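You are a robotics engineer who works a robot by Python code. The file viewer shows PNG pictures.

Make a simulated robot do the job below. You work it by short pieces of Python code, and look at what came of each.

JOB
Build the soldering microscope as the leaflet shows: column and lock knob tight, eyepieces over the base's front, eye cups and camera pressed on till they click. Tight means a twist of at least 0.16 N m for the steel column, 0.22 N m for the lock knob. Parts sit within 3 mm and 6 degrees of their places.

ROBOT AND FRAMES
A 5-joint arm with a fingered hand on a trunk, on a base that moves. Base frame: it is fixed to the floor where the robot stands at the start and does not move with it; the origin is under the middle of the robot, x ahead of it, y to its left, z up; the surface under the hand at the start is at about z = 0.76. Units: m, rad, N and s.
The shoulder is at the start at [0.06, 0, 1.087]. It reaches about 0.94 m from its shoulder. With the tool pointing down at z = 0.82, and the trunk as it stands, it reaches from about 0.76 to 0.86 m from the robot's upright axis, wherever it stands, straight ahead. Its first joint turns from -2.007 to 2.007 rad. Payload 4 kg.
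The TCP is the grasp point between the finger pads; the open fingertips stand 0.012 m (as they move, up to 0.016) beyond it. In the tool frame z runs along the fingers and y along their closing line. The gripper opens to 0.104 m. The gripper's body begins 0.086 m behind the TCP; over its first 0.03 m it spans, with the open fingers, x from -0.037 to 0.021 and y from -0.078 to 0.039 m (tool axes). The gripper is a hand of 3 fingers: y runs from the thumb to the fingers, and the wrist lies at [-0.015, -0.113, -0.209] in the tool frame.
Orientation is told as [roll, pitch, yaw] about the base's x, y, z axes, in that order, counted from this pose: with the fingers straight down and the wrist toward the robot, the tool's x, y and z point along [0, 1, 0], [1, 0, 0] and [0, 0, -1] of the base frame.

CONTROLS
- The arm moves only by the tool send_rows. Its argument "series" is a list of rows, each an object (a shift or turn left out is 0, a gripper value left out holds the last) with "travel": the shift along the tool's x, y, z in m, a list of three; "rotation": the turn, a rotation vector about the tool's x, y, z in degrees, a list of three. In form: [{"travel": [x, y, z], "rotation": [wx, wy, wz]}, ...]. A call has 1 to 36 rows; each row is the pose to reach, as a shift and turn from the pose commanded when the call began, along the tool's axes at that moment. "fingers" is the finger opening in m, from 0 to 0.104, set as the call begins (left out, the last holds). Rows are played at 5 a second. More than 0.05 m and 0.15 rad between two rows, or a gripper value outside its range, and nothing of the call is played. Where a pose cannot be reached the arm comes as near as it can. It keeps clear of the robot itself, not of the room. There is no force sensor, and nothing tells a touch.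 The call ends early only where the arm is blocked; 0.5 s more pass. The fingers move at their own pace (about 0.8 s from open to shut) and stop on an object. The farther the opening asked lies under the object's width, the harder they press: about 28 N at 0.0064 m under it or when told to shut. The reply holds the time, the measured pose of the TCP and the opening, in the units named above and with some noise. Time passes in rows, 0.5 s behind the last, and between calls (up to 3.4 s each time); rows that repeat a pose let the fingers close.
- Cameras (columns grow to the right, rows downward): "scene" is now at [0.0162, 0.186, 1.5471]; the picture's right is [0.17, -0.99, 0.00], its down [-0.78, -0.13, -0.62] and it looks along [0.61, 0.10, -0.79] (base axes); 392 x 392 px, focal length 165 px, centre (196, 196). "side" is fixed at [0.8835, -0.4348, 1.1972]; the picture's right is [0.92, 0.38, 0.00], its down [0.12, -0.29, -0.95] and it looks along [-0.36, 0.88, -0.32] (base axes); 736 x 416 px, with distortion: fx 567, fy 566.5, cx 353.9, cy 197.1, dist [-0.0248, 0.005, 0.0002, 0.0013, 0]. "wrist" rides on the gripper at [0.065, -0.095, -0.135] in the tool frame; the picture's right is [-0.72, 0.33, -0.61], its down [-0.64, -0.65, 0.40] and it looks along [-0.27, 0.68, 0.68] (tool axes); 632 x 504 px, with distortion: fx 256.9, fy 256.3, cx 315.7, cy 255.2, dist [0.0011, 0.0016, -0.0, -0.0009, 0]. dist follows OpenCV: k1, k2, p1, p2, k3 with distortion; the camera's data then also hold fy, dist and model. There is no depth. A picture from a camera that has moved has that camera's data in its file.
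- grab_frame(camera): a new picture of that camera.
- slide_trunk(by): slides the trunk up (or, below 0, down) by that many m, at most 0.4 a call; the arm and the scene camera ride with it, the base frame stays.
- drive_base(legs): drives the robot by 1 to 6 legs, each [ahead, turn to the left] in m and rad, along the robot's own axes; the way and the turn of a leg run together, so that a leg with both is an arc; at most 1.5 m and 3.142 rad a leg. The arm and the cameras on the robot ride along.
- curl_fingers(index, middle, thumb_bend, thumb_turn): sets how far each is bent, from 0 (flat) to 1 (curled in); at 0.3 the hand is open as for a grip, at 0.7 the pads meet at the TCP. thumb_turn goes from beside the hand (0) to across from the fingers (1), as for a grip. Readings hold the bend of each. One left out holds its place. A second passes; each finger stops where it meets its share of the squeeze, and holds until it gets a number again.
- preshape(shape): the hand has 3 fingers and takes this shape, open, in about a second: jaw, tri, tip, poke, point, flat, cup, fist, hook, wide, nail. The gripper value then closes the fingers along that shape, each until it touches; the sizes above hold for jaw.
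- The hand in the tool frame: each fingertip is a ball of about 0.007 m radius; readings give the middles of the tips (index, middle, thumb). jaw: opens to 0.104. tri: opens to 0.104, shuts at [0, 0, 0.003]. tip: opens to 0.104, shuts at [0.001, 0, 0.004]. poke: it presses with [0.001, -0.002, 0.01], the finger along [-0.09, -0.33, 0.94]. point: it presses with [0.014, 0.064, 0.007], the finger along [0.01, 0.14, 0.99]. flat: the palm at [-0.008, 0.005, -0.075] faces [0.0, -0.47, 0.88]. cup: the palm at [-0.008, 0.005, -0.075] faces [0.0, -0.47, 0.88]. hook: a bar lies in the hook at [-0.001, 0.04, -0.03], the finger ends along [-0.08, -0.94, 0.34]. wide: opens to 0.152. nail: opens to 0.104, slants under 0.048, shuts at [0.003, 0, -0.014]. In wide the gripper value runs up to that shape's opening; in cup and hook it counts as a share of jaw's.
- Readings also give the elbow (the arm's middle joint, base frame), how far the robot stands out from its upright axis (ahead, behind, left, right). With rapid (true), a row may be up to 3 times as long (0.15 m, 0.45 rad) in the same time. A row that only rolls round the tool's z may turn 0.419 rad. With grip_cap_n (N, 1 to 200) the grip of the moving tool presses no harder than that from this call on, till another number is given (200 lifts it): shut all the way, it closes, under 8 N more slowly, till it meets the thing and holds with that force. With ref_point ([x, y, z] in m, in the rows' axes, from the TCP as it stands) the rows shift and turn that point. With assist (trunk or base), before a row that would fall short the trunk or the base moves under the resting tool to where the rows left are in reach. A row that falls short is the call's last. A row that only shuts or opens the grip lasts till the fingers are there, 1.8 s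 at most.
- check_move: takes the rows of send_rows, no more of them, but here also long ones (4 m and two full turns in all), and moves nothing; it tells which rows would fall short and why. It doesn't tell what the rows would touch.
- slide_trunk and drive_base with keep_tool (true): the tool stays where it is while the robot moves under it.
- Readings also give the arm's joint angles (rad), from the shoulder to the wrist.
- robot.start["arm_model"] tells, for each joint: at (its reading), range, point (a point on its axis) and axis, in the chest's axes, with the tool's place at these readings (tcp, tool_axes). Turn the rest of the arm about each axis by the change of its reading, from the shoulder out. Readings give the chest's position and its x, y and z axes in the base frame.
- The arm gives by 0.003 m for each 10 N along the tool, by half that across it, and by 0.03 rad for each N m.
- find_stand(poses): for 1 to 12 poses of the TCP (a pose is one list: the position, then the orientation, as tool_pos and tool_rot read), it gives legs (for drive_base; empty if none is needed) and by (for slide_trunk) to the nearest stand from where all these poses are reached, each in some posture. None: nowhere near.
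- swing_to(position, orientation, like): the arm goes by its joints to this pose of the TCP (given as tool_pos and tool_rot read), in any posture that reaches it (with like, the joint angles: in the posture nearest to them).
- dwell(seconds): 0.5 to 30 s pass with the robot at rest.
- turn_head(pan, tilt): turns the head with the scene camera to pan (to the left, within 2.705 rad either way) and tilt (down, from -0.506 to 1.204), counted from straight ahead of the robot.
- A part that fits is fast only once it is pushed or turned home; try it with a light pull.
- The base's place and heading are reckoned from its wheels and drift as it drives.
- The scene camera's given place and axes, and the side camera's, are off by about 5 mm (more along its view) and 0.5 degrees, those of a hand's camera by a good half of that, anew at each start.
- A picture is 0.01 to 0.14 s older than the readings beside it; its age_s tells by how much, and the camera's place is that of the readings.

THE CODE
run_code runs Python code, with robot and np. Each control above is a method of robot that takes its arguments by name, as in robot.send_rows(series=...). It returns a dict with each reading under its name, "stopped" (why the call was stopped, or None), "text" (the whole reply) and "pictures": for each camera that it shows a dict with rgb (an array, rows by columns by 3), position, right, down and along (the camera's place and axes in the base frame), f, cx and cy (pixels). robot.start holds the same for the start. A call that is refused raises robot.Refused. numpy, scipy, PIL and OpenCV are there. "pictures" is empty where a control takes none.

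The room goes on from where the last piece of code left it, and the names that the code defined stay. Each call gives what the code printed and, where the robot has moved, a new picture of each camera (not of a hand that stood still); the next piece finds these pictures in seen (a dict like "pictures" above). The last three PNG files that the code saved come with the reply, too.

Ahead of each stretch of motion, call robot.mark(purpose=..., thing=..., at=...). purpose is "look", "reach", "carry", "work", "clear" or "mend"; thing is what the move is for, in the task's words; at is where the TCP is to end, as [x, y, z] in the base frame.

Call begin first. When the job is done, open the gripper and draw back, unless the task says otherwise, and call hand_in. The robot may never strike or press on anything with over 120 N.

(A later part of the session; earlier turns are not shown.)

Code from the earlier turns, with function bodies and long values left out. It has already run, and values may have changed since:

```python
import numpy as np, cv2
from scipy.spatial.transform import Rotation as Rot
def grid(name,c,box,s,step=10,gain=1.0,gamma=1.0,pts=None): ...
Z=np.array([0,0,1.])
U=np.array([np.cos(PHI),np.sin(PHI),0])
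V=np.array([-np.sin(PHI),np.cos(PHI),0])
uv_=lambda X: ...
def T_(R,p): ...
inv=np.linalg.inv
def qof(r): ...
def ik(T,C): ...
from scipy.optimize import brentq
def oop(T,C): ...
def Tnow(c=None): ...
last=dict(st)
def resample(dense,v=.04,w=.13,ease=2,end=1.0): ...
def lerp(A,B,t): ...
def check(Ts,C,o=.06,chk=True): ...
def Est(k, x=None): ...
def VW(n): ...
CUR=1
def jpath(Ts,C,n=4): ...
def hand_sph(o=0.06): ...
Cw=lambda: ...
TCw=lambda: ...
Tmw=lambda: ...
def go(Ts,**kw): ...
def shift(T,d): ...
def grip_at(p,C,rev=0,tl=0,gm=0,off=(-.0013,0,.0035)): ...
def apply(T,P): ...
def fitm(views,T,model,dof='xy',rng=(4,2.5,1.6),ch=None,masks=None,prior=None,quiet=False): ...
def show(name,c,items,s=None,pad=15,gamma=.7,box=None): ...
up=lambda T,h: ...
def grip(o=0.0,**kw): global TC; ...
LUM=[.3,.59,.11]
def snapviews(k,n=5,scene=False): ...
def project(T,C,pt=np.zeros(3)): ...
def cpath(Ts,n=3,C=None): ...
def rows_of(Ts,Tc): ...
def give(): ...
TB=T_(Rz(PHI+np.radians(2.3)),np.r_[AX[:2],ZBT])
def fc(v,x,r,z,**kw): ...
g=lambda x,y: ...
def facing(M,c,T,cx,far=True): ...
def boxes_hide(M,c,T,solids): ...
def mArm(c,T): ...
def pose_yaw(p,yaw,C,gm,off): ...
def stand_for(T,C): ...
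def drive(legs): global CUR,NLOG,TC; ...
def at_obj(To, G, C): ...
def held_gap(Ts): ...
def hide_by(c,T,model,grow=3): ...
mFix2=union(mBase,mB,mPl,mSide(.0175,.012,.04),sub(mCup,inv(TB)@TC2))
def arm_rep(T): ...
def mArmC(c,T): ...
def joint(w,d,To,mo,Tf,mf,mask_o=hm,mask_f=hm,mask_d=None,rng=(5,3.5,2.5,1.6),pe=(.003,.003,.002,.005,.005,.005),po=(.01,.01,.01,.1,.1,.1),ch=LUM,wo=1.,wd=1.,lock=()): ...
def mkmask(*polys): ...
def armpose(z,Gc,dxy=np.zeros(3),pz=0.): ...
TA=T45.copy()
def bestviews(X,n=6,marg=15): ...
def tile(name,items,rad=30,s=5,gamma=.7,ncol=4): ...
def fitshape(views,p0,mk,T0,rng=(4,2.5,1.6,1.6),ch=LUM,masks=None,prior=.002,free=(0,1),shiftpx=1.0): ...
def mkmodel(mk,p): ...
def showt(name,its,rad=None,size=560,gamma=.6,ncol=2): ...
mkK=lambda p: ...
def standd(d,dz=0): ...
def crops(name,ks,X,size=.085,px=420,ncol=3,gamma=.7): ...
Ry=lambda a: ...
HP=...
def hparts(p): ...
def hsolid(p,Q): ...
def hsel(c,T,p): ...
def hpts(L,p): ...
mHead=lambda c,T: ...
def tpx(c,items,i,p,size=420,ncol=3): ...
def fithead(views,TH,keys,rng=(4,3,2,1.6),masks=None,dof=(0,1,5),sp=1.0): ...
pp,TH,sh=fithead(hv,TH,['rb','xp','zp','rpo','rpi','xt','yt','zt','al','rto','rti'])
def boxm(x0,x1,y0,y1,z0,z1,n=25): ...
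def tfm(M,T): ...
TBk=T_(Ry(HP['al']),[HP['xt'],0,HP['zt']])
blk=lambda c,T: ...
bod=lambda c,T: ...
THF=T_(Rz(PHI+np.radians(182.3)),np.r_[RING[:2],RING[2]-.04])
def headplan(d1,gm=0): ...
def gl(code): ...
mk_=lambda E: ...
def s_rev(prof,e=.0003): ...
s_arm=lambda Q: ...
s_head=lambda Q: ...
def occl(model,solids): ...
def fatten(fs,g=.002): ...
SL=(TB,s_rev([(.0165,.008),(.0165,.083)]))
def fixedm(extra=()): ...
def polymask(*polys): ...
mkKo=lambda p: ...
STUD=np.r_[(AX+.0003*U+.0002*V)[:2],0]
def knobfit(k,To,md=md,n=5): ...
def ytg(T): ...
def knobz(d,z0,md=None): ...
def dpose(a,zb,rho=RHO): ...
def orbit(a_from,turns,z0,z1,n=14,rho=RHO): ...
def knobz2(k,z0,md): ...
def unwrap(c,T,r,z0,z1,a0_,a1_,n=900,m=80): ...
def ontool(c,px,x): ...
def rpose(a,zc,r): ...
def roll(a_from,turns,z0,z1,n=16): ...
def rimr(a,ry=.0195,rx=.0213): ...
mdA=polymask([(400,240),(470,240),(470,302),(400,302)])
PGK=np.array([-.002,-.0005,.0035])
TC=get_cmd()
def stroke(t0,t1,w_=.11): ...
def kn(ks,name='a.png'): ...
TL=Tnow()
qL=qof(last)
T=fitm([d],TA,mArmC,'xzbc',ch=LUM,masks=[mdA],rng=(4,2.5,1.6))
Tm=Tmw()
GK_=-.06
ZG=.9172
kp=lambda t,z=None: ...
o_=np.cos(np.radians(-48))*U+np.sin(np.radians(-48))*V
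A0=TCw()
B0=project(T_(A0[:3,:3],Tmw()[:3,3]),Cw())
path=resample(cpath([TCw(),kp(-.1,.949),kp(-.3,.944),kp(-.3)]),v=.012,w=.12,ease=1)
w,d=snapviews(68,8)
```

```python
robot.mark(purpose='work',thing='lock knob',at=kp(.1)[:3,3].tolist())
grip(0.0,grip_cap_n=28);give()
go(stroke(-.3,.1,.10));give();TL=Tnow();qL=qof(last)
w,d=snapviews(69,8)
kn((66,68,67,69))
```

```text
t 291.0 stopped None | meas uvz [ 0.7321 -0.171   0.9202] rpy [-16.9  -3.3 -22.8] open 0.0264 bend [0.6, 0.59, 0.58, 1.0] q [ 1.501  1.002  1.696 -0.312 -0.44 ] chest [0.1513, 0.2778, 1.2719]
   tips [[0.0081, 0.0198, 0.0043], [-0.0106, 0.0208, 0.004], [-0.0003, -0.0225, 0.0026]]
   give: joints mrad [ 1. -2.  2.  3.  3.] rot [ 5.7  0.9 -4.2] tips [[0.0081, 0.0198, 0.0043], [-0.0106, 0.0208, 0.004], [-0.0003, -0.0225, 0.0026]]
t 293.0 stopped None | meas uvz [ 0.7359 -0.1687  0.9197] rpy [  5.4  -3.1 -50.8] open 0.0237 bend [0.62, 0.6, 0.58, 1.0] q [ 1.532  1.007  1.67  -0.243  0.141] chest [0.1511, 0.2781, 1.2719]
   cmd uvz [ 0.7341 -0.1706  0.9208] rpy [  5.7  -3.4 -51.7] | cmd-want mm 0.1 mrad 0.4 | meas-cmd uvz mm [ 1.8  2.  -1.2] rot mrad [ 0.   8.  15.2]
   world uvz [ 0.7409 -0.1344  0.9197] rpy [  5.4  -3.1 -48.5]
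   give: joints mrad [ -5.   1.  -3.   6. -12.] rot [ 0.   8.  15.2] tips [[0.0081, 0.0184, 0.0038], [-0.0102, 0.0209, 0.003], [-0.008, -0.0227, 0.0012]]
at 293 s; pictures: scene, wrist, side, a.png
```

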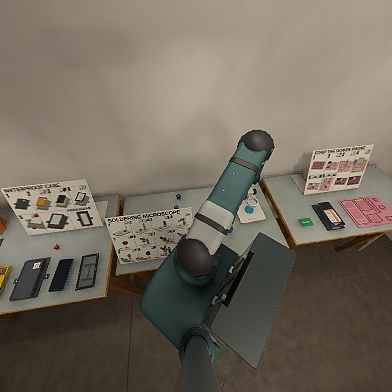

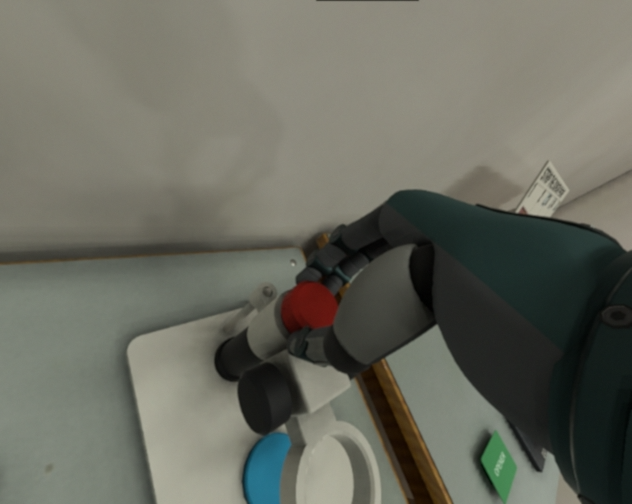

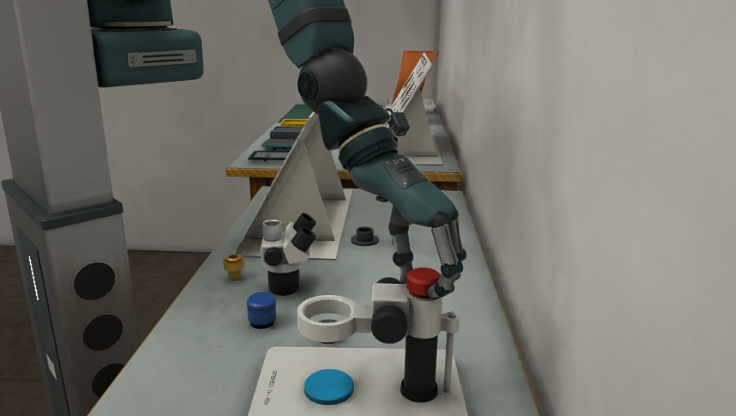

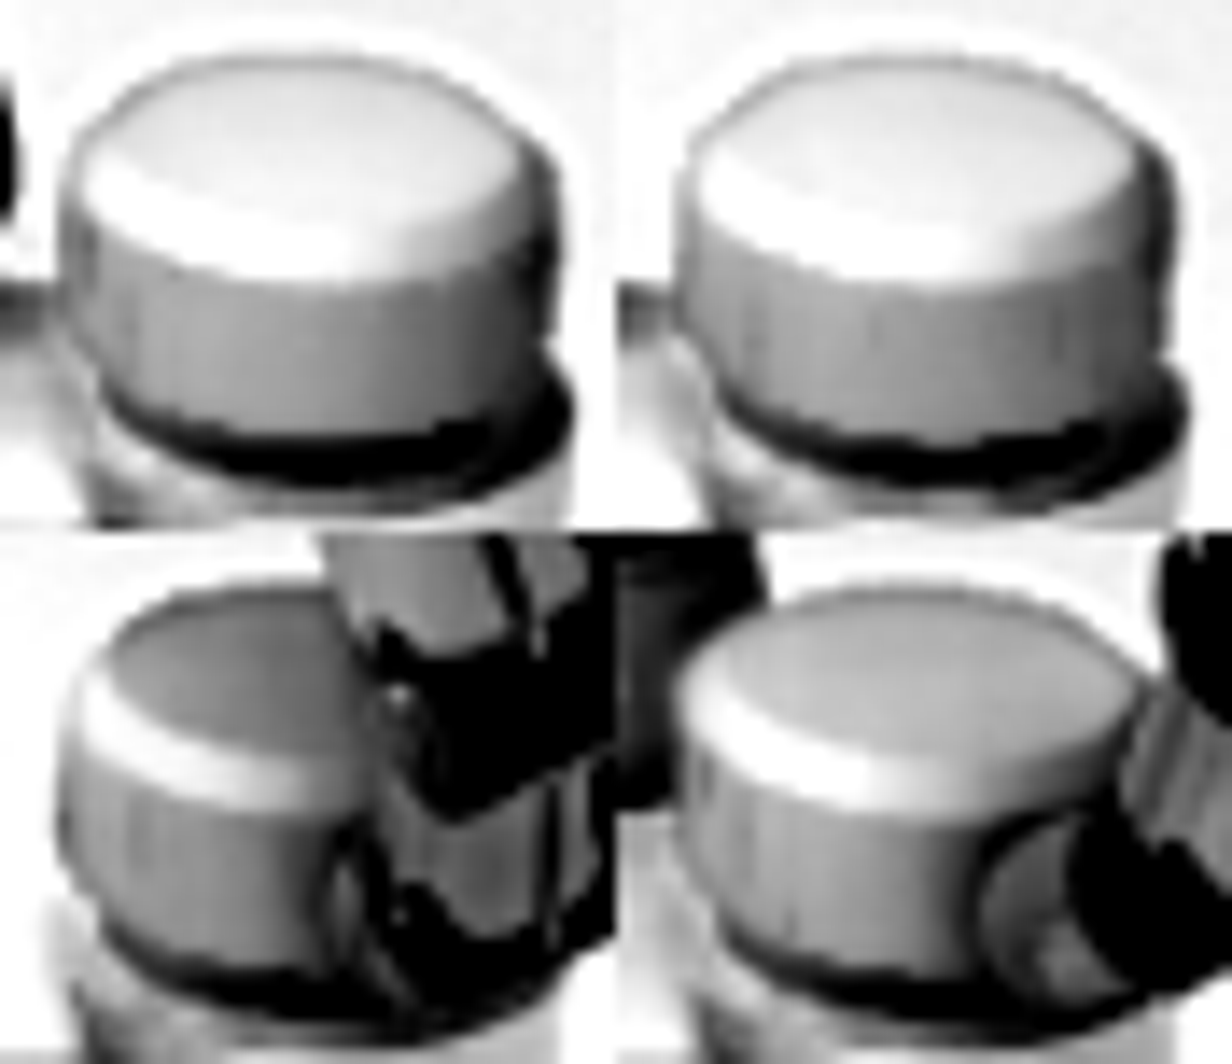

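```python
def head_cloud():
    P=[];A=np.linspace(0,2*np.pi,36,endpoint=False);Ps=hparts(HP)
    for k,r_,L in (('t1',HP['rto'],.026),('t2',HP['rto'],.026)):
        P+=[apply(Ps[k],np.array([[r_*np.cos(a),r_*np.sin(a),z] for a in A for z in np.arange(-L,.0001,.002)]))]
    P+=[apply(TBk,np.array([[x,y,-.026] for x in np.arange(-.02,.0201,.002) for y in np.arange(-.048,.0481,.003)]+[[-.02,y,z] for z in np.arange(-.04,-.026,.002) for y in np.arange(-.048,.0481,.003)]))]
    P+=[np.array([[x,y,.088] for x in np.arange(-.032,.004,.003) for y in np.arange(-.027,.0271,.003)])]
    return np.vstack(P)
HC=head_cloud()
def gap(T,o,Pw):
    P,r=hand_sph(o);Q=apply(T,P);D=np.linalg.norm(Q[:,None]-Pw[None],axis=2)-r[:,None];return D.min()
PGH=np.array([-.002,-.001,.0035])
for tl in (-.15,-.2,-.25):
  for gm in (0,.1):
    for zg in (.107,.109):
        T=grip_at(apply(TH,[HP['xp'],0,zg]),Cw(),1,tl,gm,off=PGH);Gh=inv(T)@TH;d2=brentq(lambda d_:oop(THF@inv(Gh),standd(d_)),-.5,.2)
        tips=apply(inv(TH)@T,np.array([[.006,.019,.004],[-.011,.019,.004],[0,-.021,.003]]))
        print(tl,gm,zg,'back %.3f'%d2,'roll %.2f'%ik(T,Cw())[0][4],'gaps',[round(1000*gap(T,o,apply(TH,HC)),1) for o in (.028,.038,.044)],'tip z',np.round(tips[:,2],4))
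```

```text
-0.15 0 0.107 back -0.132 roll 2.90 gaps [np.float64(3.8), np.float64(0.2), np.float64(-1.3)] tip z [0.1053 0.1079 0.1072]
-0.15 0 0.109 back -0.132 roll 2.90 gaps [np.float64(5.0), np.float64(1.7), np.float64(0.5)] tip z [0.1073 0.1099 0.1092]
-0.15 0.1 0.107 back -0.128 roll 2.86 gaps [np.float64(4.8), np.float64(2.0), np.float64(1.1)] tip z [0.1033 0.1058 0.1092]
-0.15 0.1 0.109 back -0.128 roll 2.86 gaps [np.float64(6.1), np.float64(3.7), np.float64(3.1)] tip z [0.1053 0.1078 0.1112]
-0.2 0 0.107 back -0.123 roll 2.82 gaps [np.float64(3.3), np.float64(-0.3), np.float64(-1.8)] tip z [0.1049 0.1083 0.1071]
-0.2 0 0.109 back -0.123 roll 2.82 gaps [np.float64(4.4), np.float64(1.3), np.float64(0.1)] tip z [0.1069 0.1103 0.1091]
-0.2 0.1 0.107 back -0.117 roll 2.77 gaps [np.float64(4.3), np.float64(1.7), np.float64(0.8)] tip z [0.1029 0.1063 0.1091]
-0.2 0.1 0.109 back -0.117 roll 2.77 gaps [np.float64(5.6), np.float64(3.4), np.float64(2.8)] tip z [0.1049 0.1083 0.1111]
-0.25 0 0.107 back -0.113 roll 2.74 gaps [np.float64(2.9), np.float64(-0.6), np.float64(-2.0)] tip z [0.1045 0.1087 0.107 ]
-0.25 0 0.109 back -0.113 roll 2.74 gaps [np.float64(4.0), np.float64(1.0), np.float64(-0.1)] tip z [0.1065 0.1107 0.109 ]
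-0.25 0.1 0.107 back -0.106 roll 2.68 gaps [np.float64(3.9), np.float64(1.2), np.float64(0.7)] tip z [0.1026 0.1067 0.109 ]
-0.25 0.1 0.109 back -0.106 roll 2.68 gaps [np.float64(5.3), np.float64(3.0), np.float64(2.6)] tip z [0.1046 0.1087 0.111 ]
at 293 s; pictures: none, as the robot has not moved
```

```python
TLH,GMH,ZGH=-.17,.12,.1075
hgrip=lambda TH_:grip_at(apply(TH_,[HP['xp'],0,ZGH]),Cw(),1,TLH,GMH,off=PGH)
Tg=hgrip(TH);Th=up(Tg,.028);A0=TCw()
q0=ik(A0,Cw())[0];q1=ik(up(A0,.05),Cw())[0];qe=ik(Th,Cw())[0];q3=ik(up(Th,.06),Cw())[0]
q2=ik(up(A0,.1),Cw())[0]*.5+.5*ik(up(Th,.12),Cw())[0];q3[4]-=.2;q1[4]+=.1
dense=jpath([q0,q1,q2,q3,qe],Cw())
path=resample(dense,v=.045,w=.26,ease=2)
check(path,Cw(),.05,False)
CL=np.vstack([apply(TH,HC),STUD+np.array([[.019*np.cos(a),.019*np.sin(a),.926] for a in np.linspace(0,6.3,20)])])
print([round(1000*gap(T,.05,CL)) for T in path]);print([np.round(uv_(T[:3,3]),3).tolist() for T in path[::2]])
print(robot.check_move(series=rows_of([inv(Est(CUR))@T for T in path],TC))['text'][:400])
```

```text
rows 14 leaflet 0.097 wall 0.094 oop 0.0002 limit 0.19 q4min 1.69
[6, 22, 29, 40, 68, 96, 129, 101, 74, 60, 66, 58, 34, 23]
[[0.741, -0.137, 0.935], [0.732, -0.095, 0.972], [0.705, -0.032, 0.983], [0.665, 0.025, 0.983], [0.612, 0.075, 0.971], [0.547, 0.117, 0.954], [0.511, 0.13, 0.912]]
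every row is in reach
fingertips at the last pose, as now bent (base frame): [[0.438, 0.254, 0.891], [0.434, 0.272, 0.894], [0.478, 0.27, 0.9]]
at 293 s; pictures: scene, wrist, side
```

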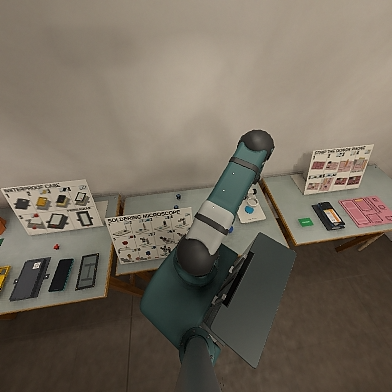

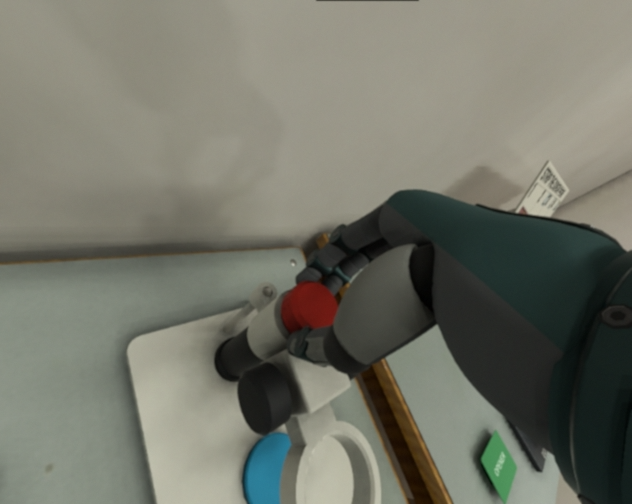

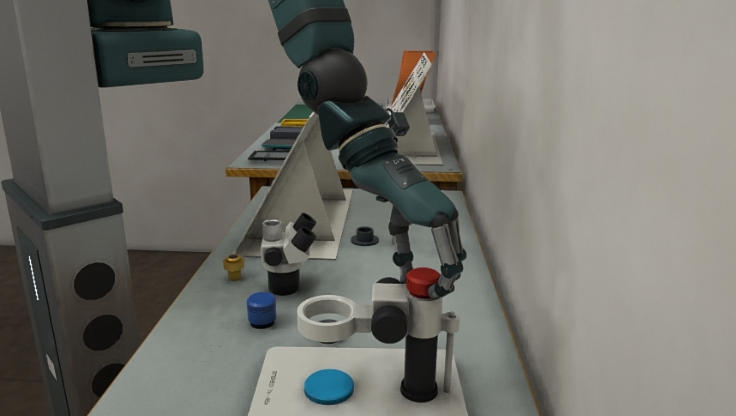

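```python
robot.mark(purpose='clear',thing='lock knob',at=up(A0,.04)[:3,3].tolist())
grip(.052)
print('spring back mrad',np.round(1000*uv_(Rot.from_matrix(Tnow()[:3,:3]@TL[:3,:3].T).as_rotvec()),1),np.round(1000*(qof(last)-qL)))
path=resample(dense,v=.036,w=.2,ease=2)
robot.mark(purpose='reach',thing='head',at=Tg[:3,3].tolist())
go(path,rapid=True)
w,d=snapviews(70)
print([knobz2(k,.9053,None)[1] for k in (68,70)])
show('a.png',w,[(TH,mHead),(TH,blk)],box=(130,200,400,470),s=4)
show('b.png',d,[(TH,mHead),(TH,blk)],box=(235,160,345,300),s=7)
```

```text
t 294.2 stopped None | meas uvz [ 0.7333 -0.1712  0.9196] rpy [  5.6  -3.4 -51.4] open 0.0524 bend [0.5, 0.5, 0.5, 1.0] q [ 1.538  1.007  1.67  -0.246  0.148] chest [0.1512, 0.2778, 1.2719]
   tips [[0.0054, 0.0334, 0.0038], [-0.011, 0.0334, 0.0044], [-0.0002, -0.0338, 0.0029]]
spring back mrad [ -1.   -6.3 -11.4] [ 6.  0.  0. -3.  7.]
t 298.1 stopped None | meas uvz [0.5151 0.1029 0.8966] rpy [ -9.6   6.7 163.3] open 0.052 bend [0.5, 0.5, 0.5, 1.0] q [1.307 0.866 2.115 0.712 2.819] chest [0.1512, 0.2779, 1.2719]
   cmd uvz [0.5149 0.1042 0.8982] rpy [ -9.7   6.9 163.4] | cmd-want mm 0.2 mrad 0.1 | meas-cmd uvz mm [ 0.2 -1.3 -1.6] rot mrad [-2.1  3.7 -1.3]
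   world uvz [0.5092 0.128  0.8966] rpy [ -9.6   6.7 165.6]
[np.float64(905.29), np.float64(905.5)]
a.png box (130, 200, 400, 470) s 4
b.png box (235, 160, 345, 300) s 7
at 298 s; pictures: scene, wrist, side, a.png, b.png
```

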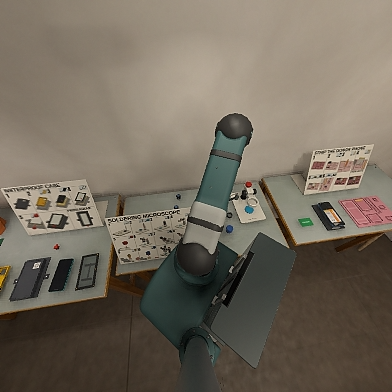

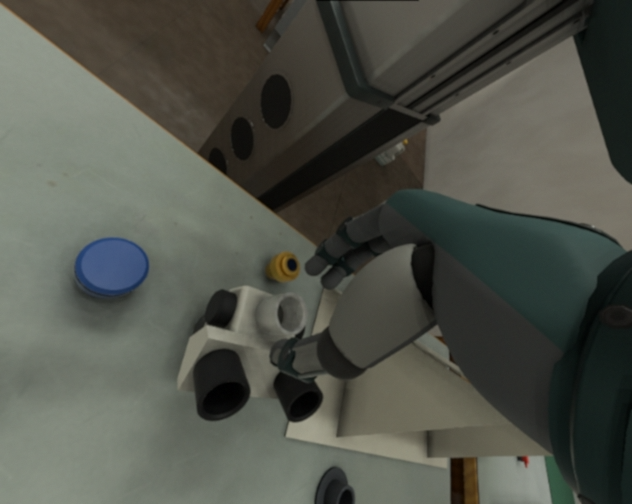

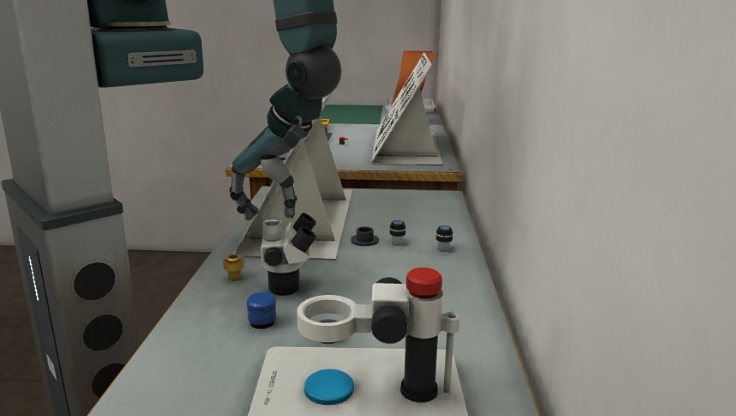

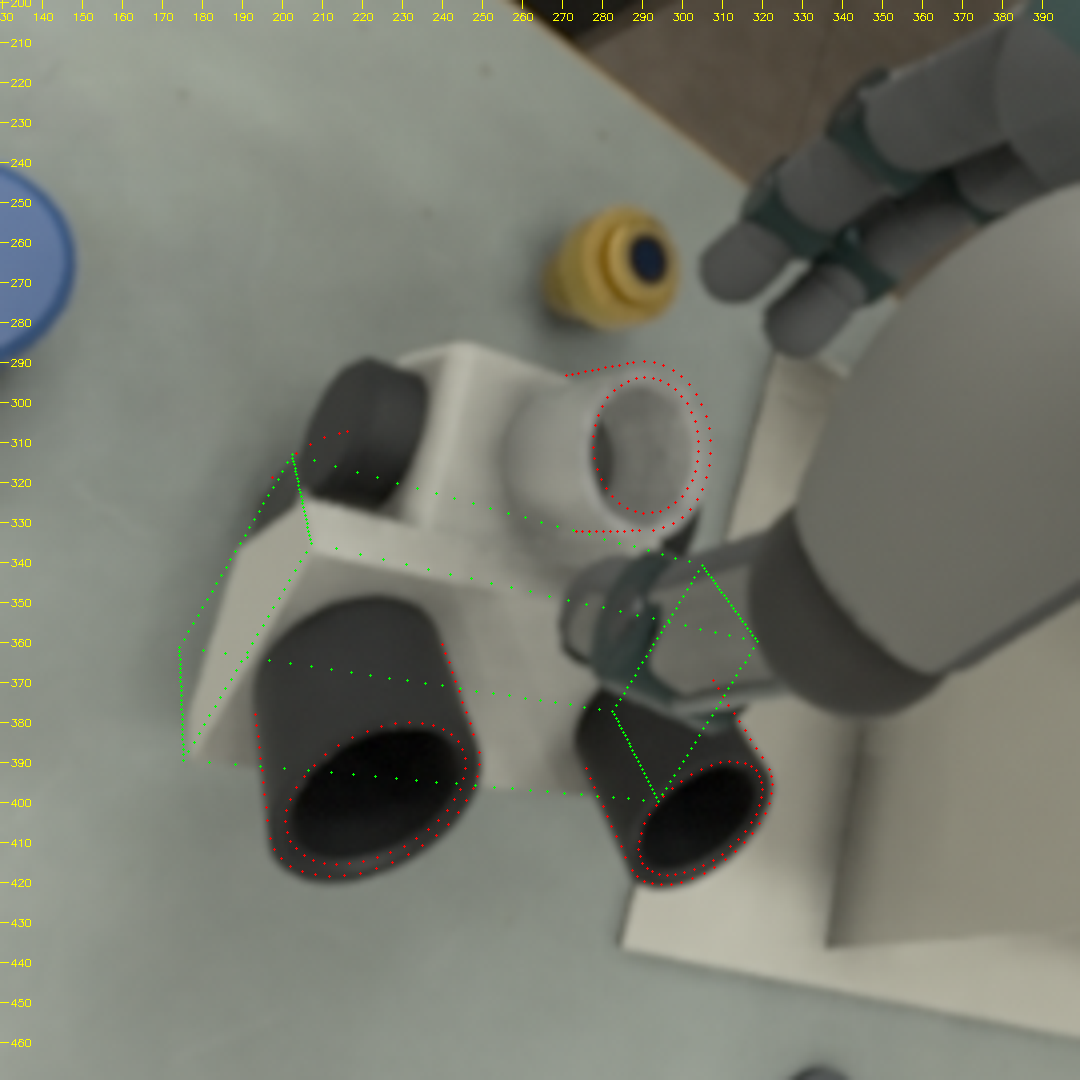

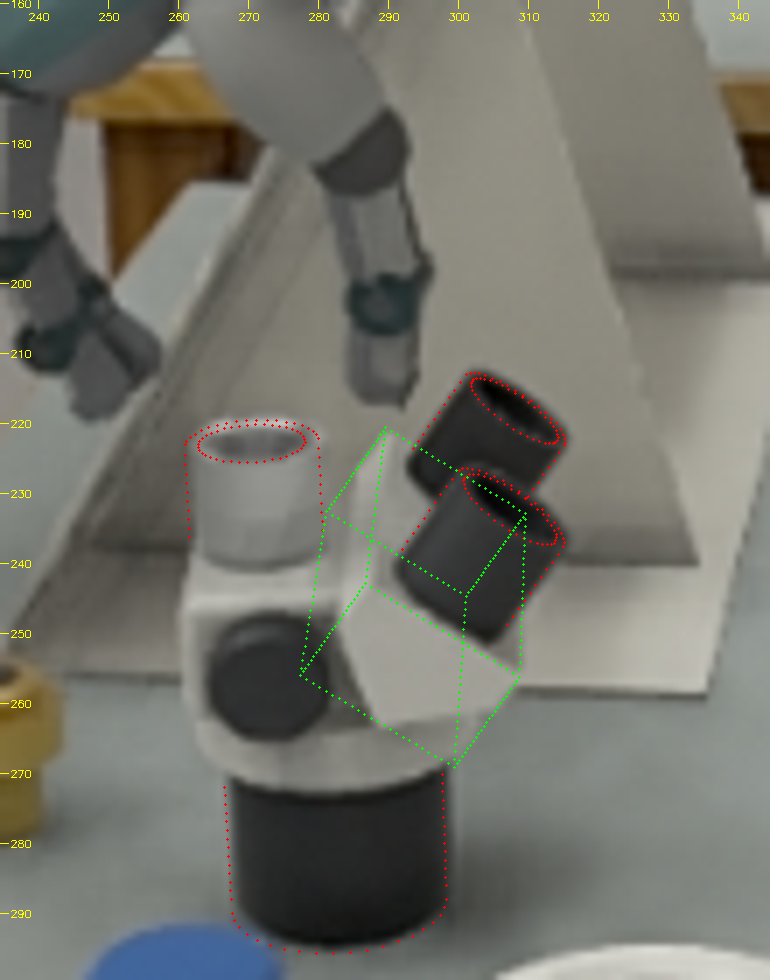

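```python
mh70=mkmask([(265,335),(300,333),(330,320),(345,270),(400,230),(632,230),(632,504),(540,504),(400,360),(345,385),(310,386),(275,376)],[(190,280),(240,280),(240,335),(185,345)])
hk=['W11','W12','W23','W38','W39','W40','W70','D47'];hv=[VW(k) for k in hk]
HP.update(rpi=.0112,rti=.012)
pp,TH2,sh=fithead(hv,TH,['rb','xp','zp','rpo','rpi','xt','yt','zt','al','rto','rti'],rng=(1.8,1.4,1.2),masks=[None]*6+[mh70,None],sp=1.5)
showt('a.png',[(hv[i],[(shift(TH2,sh[i]),lambda c,T:hpts(hsel(c,T,pp),pp))]) for i in (6,7,3,0)],size=620,ncol=2)
```

```text
{'rb': np.float64(25.5), 'xp': np.float64(-15.1), 'zp': np.float64(115.0), 'rpo': np.float64(15.4), 'rpi': np.float64(11.4), 'xt': np.float64(43.2), 'yt': np.float64(31.1), 'zt': np.float64(110.1), 'al': np.float64(34.7), 'rto': np.float64(14.5), 'rti': np.float64(12.0)} uvz [0.5261 0.1336 0.7598] yaw 7.6 res 0.20
[[-0.4, -1.4, 0.4], [-0.1, -1.6, 2.4], [-0.3, 2.3, 0.2], [-0.5, 0.6, 1.5], [0.4, -0.3, 2.2], [0.1, -1.5, -0.2], [0.4, 0.7, 0.1], [0.7, 0.6, 1.4]]
at 298 s; pictures: a.png
```

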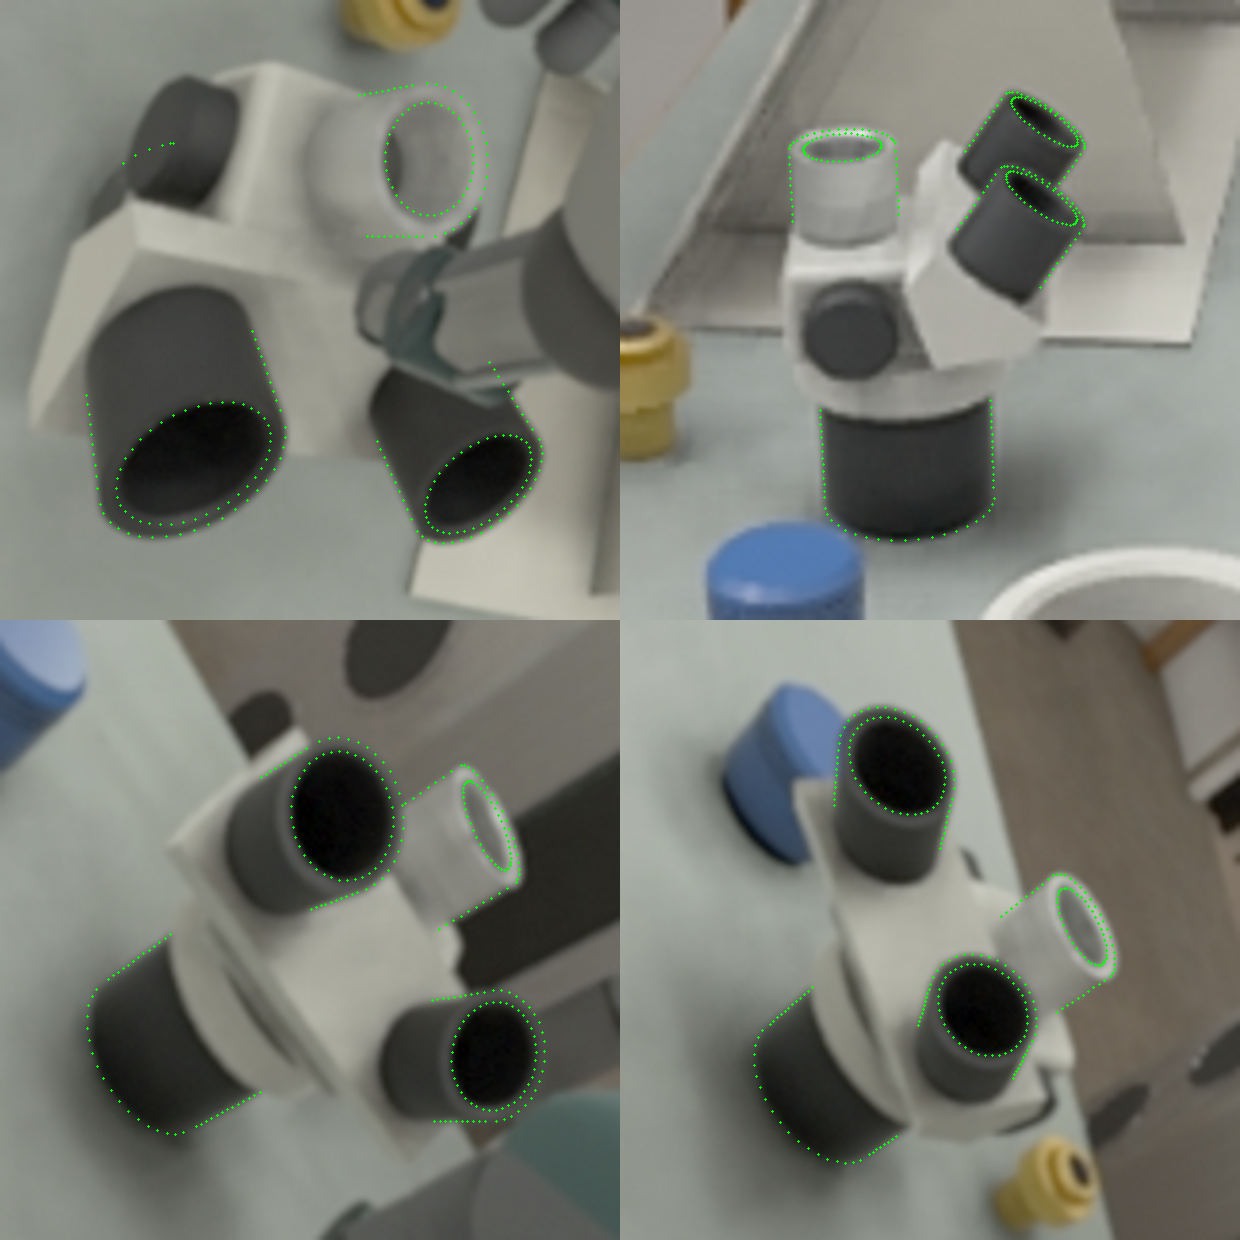

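```python
HP.update(pp);HP.update(al=np.radians(35),zp=.1155,zt=.1105);TBk=T_(Ry(HP['al']),[HP['xt'],0,HP['zt']]);HC=head_cloud();TH=TH2
THl=shift(TH2,sh[6]);ZGH=.107
Tg=project(shift(hgrip(THl),.0012*V+.0007*Z),Cw())
path=[lerp(TCw(),Tg,t) for t in (.1,.3,.55,.8,1)];path=[project(T,Cw()) for T in path]
print([round(1000*gap(T,.04,apply(THl,HC)),1) for T in path])
robot.mark(purpose='reach',thing='head',at=Tg[:3,3].tolist())
go(path,fingers=.04)
print('tips in head',np.round(1000*(apply(inv(THl)@Tmw(),np.array(last['fingertips']))-[HP['xp'],0,0]),1).tolist())
w,d=snapviews(71)
show('a.png',w,[(THl,mHead)],box=(180,220,400,470),s=4)
grid('b.png',d,(235,180,335,280),9,10,gamma=.7)
```

```text
[np.float64(25.5), np.float64(22.0), np.float64(15.1), np.float64(8.3), np.float64(3.0)]
t 299.6 stopped None | meas uvz [0.5135 0.1059 0.8707] rpy [ -9.4   6.7 163.5] open 0.0403 bend [0.54, 0.55, 0.54, 1.0] q [1.302 0.944 2.082 0.665 2.822] chest [0.1512, 0.2779, 1.2719]
   cmd uvz [0.5155 0.1061 0.8706] rpy [ -9.6   6.9 163.7] | cmd-want mm 0.2 mrad 0.3 | meas-cmd uvz mm [-2.  -0.1  0.1] rot mrad [-3.3  3.4 -3.3]
   world uvz [0.5075 0.1309 0.8707] rpy [ -9.4   6.7 165.8]
tips in head [[-31.2, 4.0, 103.4], [-24.6, 20.1, 105.5], [21.3, -10.6, 110.9]]
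a.png box (180, 220, 400, 470) s 4
at 300 s; pictures: scene, wrist, side, a.png, b.png
```

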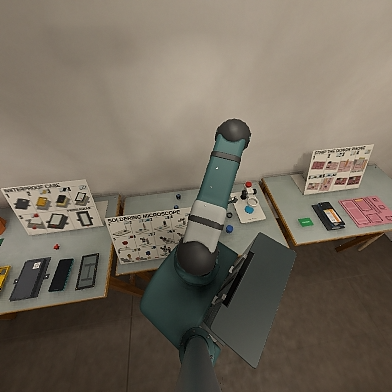

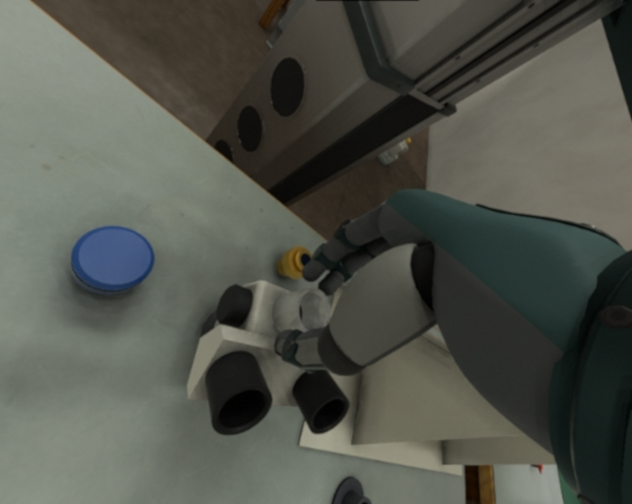

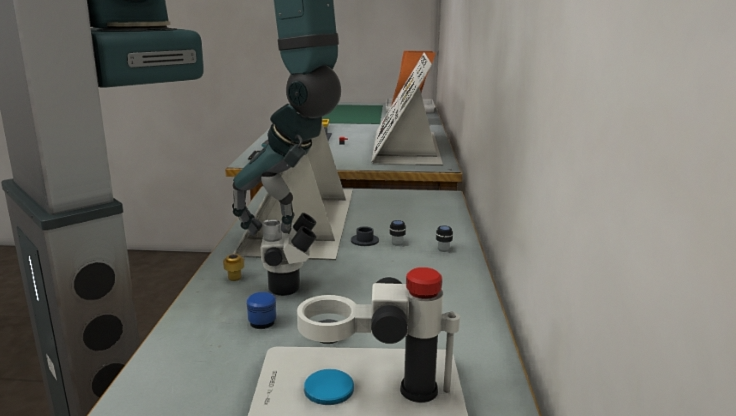

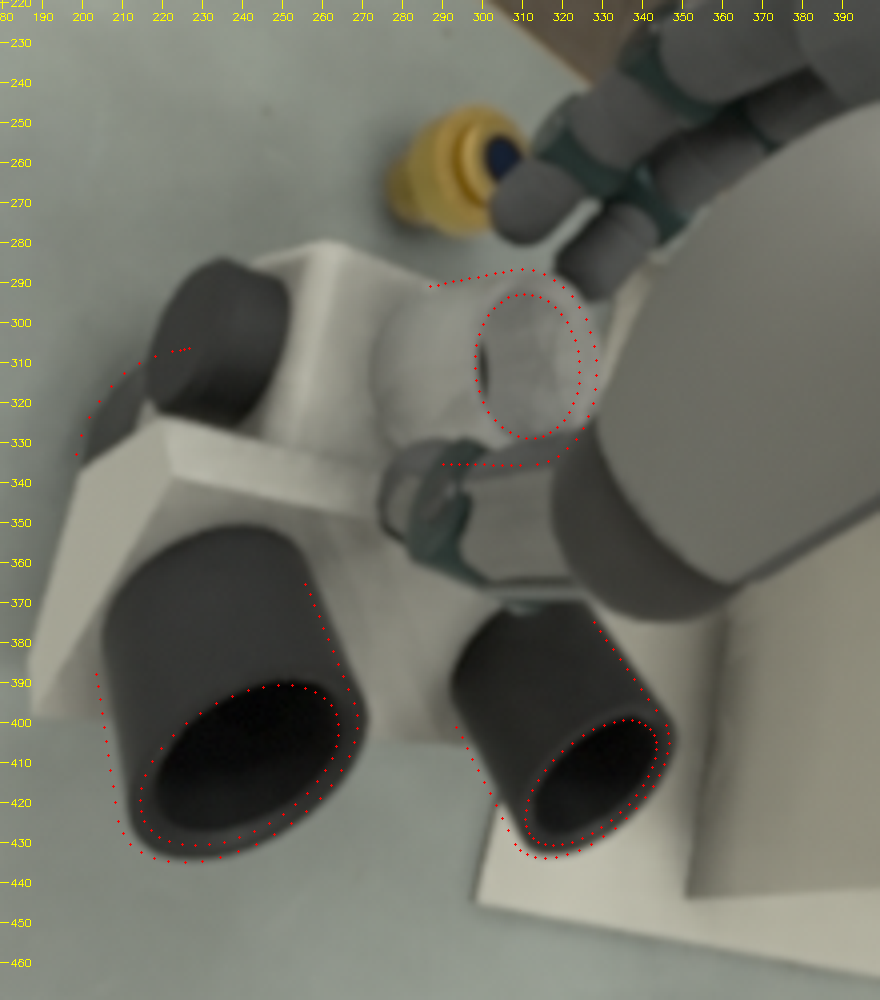

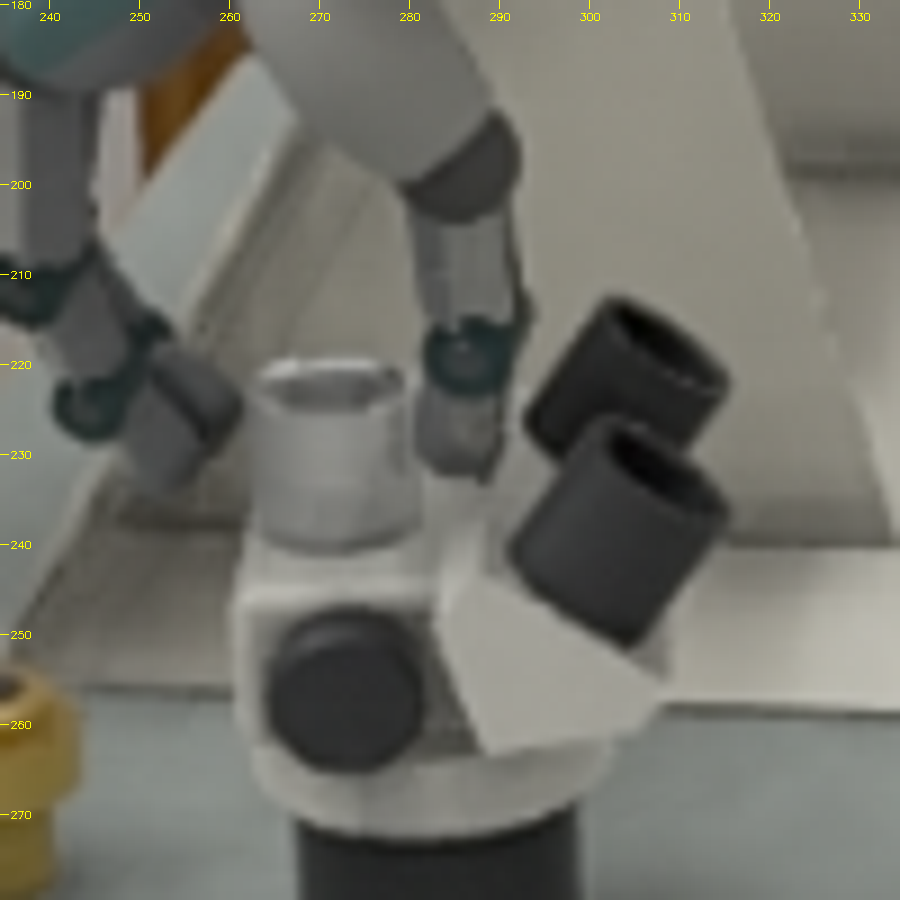

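```python
Tg=project(shift(TCw(),.002*U-.0025*Z),Cw())
robot.mark(purpose='reach',thing='head',at=Tg[:3,3].tolist())
go([Tg]);grip(0.0,grip_cap_n=28)
print('tips in head',np.round(1000*(apply(inv(THl)@Tmw(),np.array(last['fingertips']))-[HP['xp'],0,0]),1).tolist())
w,d=snapviews(72)
mh72=mkmask([(272,322),(300,318),(300,275),(345,240),(400,180),(632,200),(632,504),(540,504),(400,360),(345,380),(305,376),(275,355)],[(190,275),(255,275),(255,335),(185,345)])
mdH=polymask([(230,150),(292,150),(292,236),(230,236)])
T72=fitm([w,d],THl,mHead,'xyzabc',ch=LUM,masks=[mh72,mdH],rng=(4,2.5,1.6))
print('yaw',np.degrees(np.arctan2(*uv_(T72[:3,0])[[1,0]])))
show('a.png',w,[(T72,mHead)],box=(180,220,400,470),s=4)
show('b.png',d,[(T72,mHead)],box=(235,180,335,300),s=8)
```

```text
t 300.1 stopped None | meas uvz [0.5167 0.1055 0.8695] rpy [ -9.6   6.7 163.9] open 0.0403 bend [0.54, 0.55, 0.54, 1.0] q [1.3   0.951 2.073 0.668 2.817] chest [0.1514, 0.278, 1.2719]
   cmd uvz [0.5176 0.1059 0.8681] rpy [ -9.6   6.8 163.7] | cmd-want mm 0.2 mrad 0.3 | meas-cmd uvz mm [-0.9 -0.4  1.4] rot mrad [1.2 1.5 2.7]
   world uvz [0.5108 0.1306 0.8695] rpy [ -9.6   6.7 166.2]
t 301.4 stopped None | meas uvz [0.5162 0.1058 0.8695] rpy [ -9.6   6.7 163.9] open 0.0248 bend [0.64, 0.64, 0.58, 1.0] q [1.299 0.951 2.073 0.668 2.817] chest [0.1512, 0.2779, 1.2719]
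   tips [[0.0051, 0.0159, 0.0045], [-0.0106, 0.0163, 0.0038], [0.0004, -0.0223, 0.0015]]
tips in head [[-17.3, 0.6, 102.5], [-12.4, 15.2, 105.7], [19.2, -9.2, 110.6]]
fit xyzabc moved [  0.6   1.4   1.2   4.1   5.6 -20.5] bias [0. 0.] med res 0.21 n [124, 191] -> uvz [0.5272 0.1355 0.7611] axis [ 0.006 -0.004  1.   ]
yaw 6.4572284054380535
a.png box (180, 220, 400, 470) s 4
b.png box (235, 180, 335, 300) s 8
at 301 s; pictures: scene, wrist, side, a.png, b.png
```

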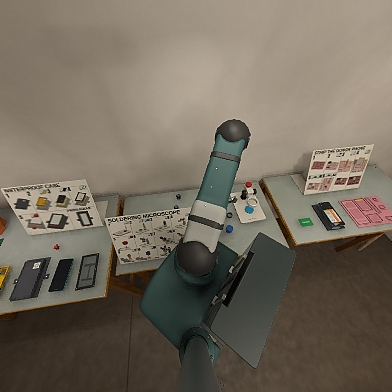

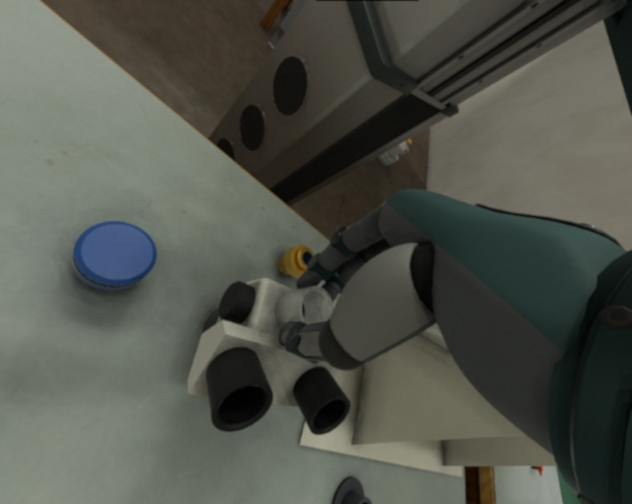

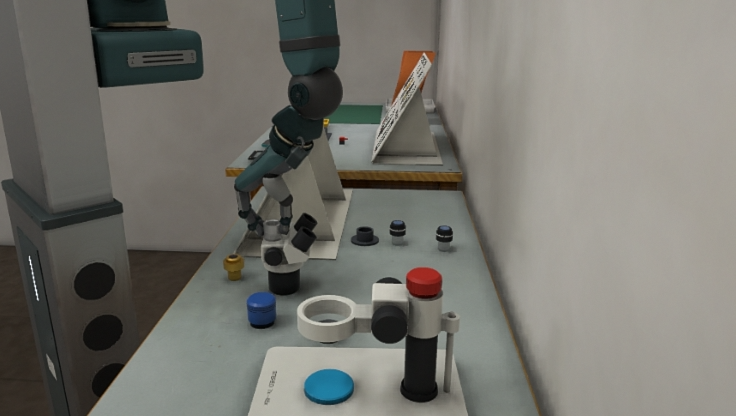

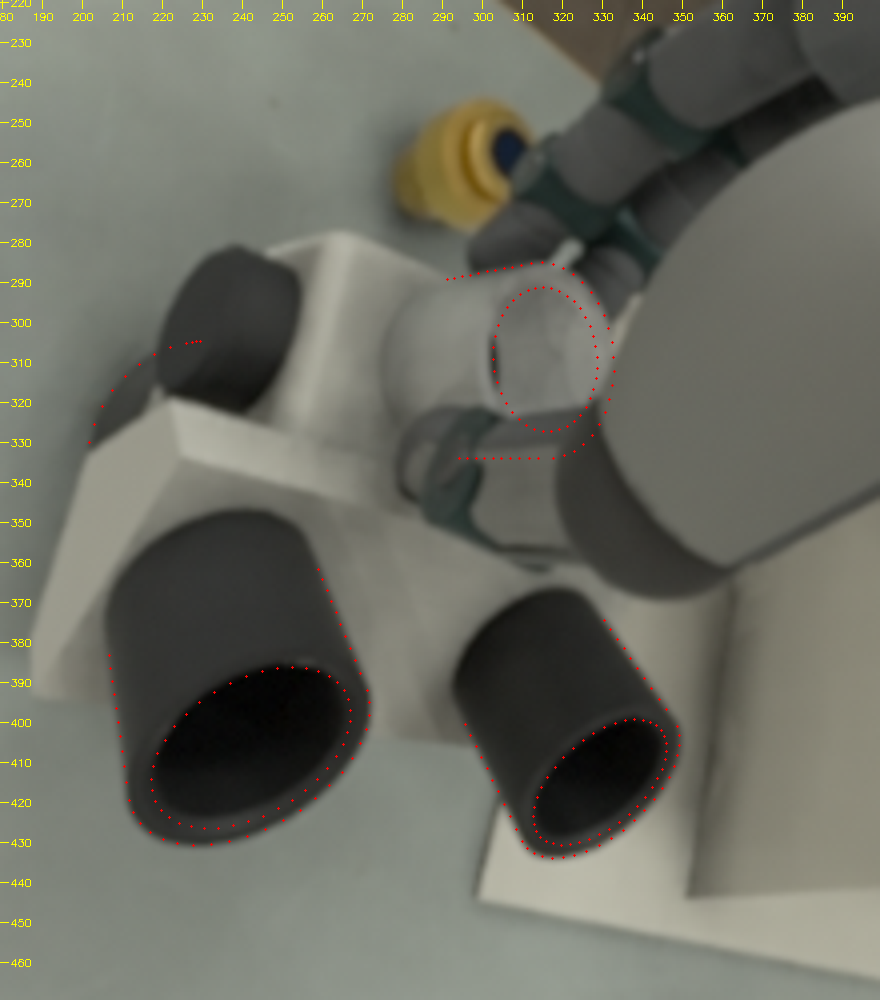

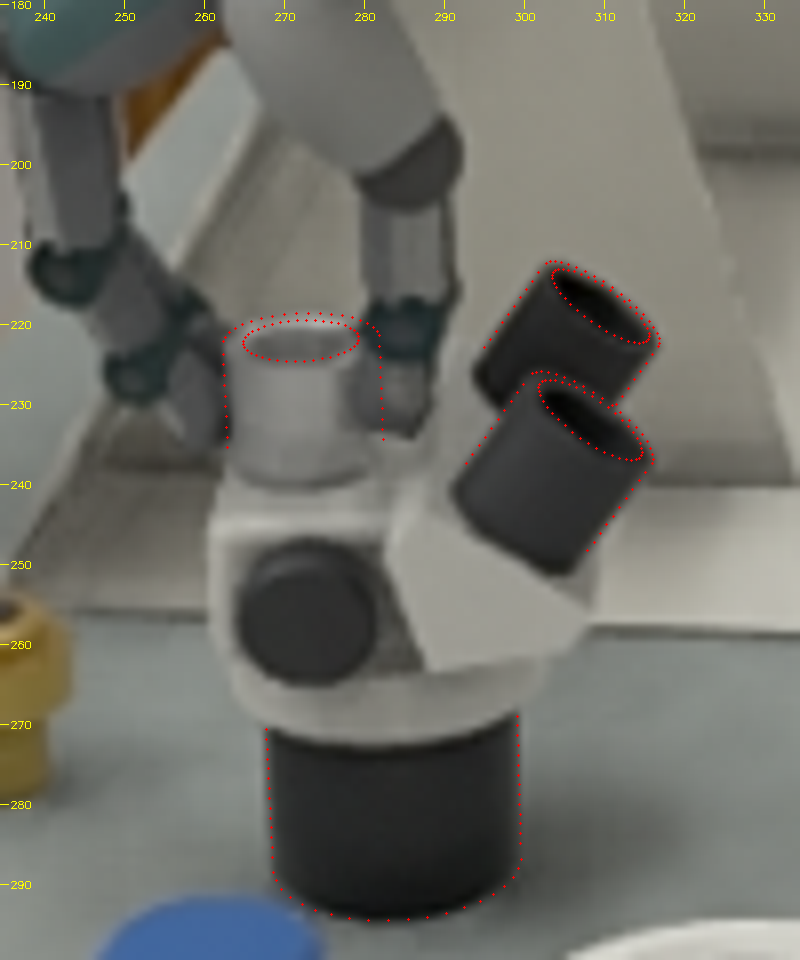

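```python
A0=TCw();GH=inv(Tmw())@T72
robot.mark(purpose='carry',thing='head',at=apply(THF,[HP['xp'],0,.11]).tolist())
go([up(A0,h) for h in (.003,.009,.017,.025,.03)]);give()
w,d=snapviews(73)
mdH=polymask([(230,130),(292,130),(292,218),(230,218)])
T73=fitm([w,d],Tmw()@GH,mHead,'xyzabc',ch=LUM,masks=[mh72,mdH],rng=(5,3.5,2.5,1.6))
print('yaw',np.degrees(np.arctan2(*uv_(T73[:3,0])[[1,0]])))
show('a.png',w,[(T73,mHead)],box=(180,220,400,470),s=4)
show('b.png',d,[(T73,mHead)],box=(235,160,335,300),s=7)
```

```text
t 302.8 stopped None | meas uvz [0.5188 0.1055 0.8988] rpy [ -9.5   6.6 163.8] open 0.0189 bend [0.66, 0.64, 0.58, 1.0] q [1.295 0.864 2.112 0.717 2.822] chest [0.1515, 0.2779, 1.2719]
   cmd uvz [0.5174 0.1059 0.8981] rpy [ -9.6   6.8 163.7] | cmd-want mm 0.2 mrad 0.3 | meas-cmd uvz mm [ 1.4 -0.3  0.7] rot mrad [0.3 4.5 1.1]
   world uvz [0.5129 0.1308 0.8988] rpy [ -9.5   6.6 166.1]
   give: joints mrad [-4. -0. -4.  7.  3.] rot [0.3 4.5 1.1] tips [[0.0098, 0.0125, 0.0026], [-0.0125, 0.0152, 0.0034], [-0.0002, -0.0209, 0.0027]]
fit xyzabc moved [ -1.8  -9.4  -0.4 -84.9  12.  -41.4] bias [ 0. -0.] med res 0.20 n [121, 171] -> uvz [0.5278 0.1257 0.79  ] axis [0.022 0.081 0.996]
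yaw 3.882638043368733
a.png box (180, 220, 400, 470) s 4
b.png box (235, 160, 335, 300) s 7
at 303 s; pictures: scene, wrist, side, a.png, b.png
```

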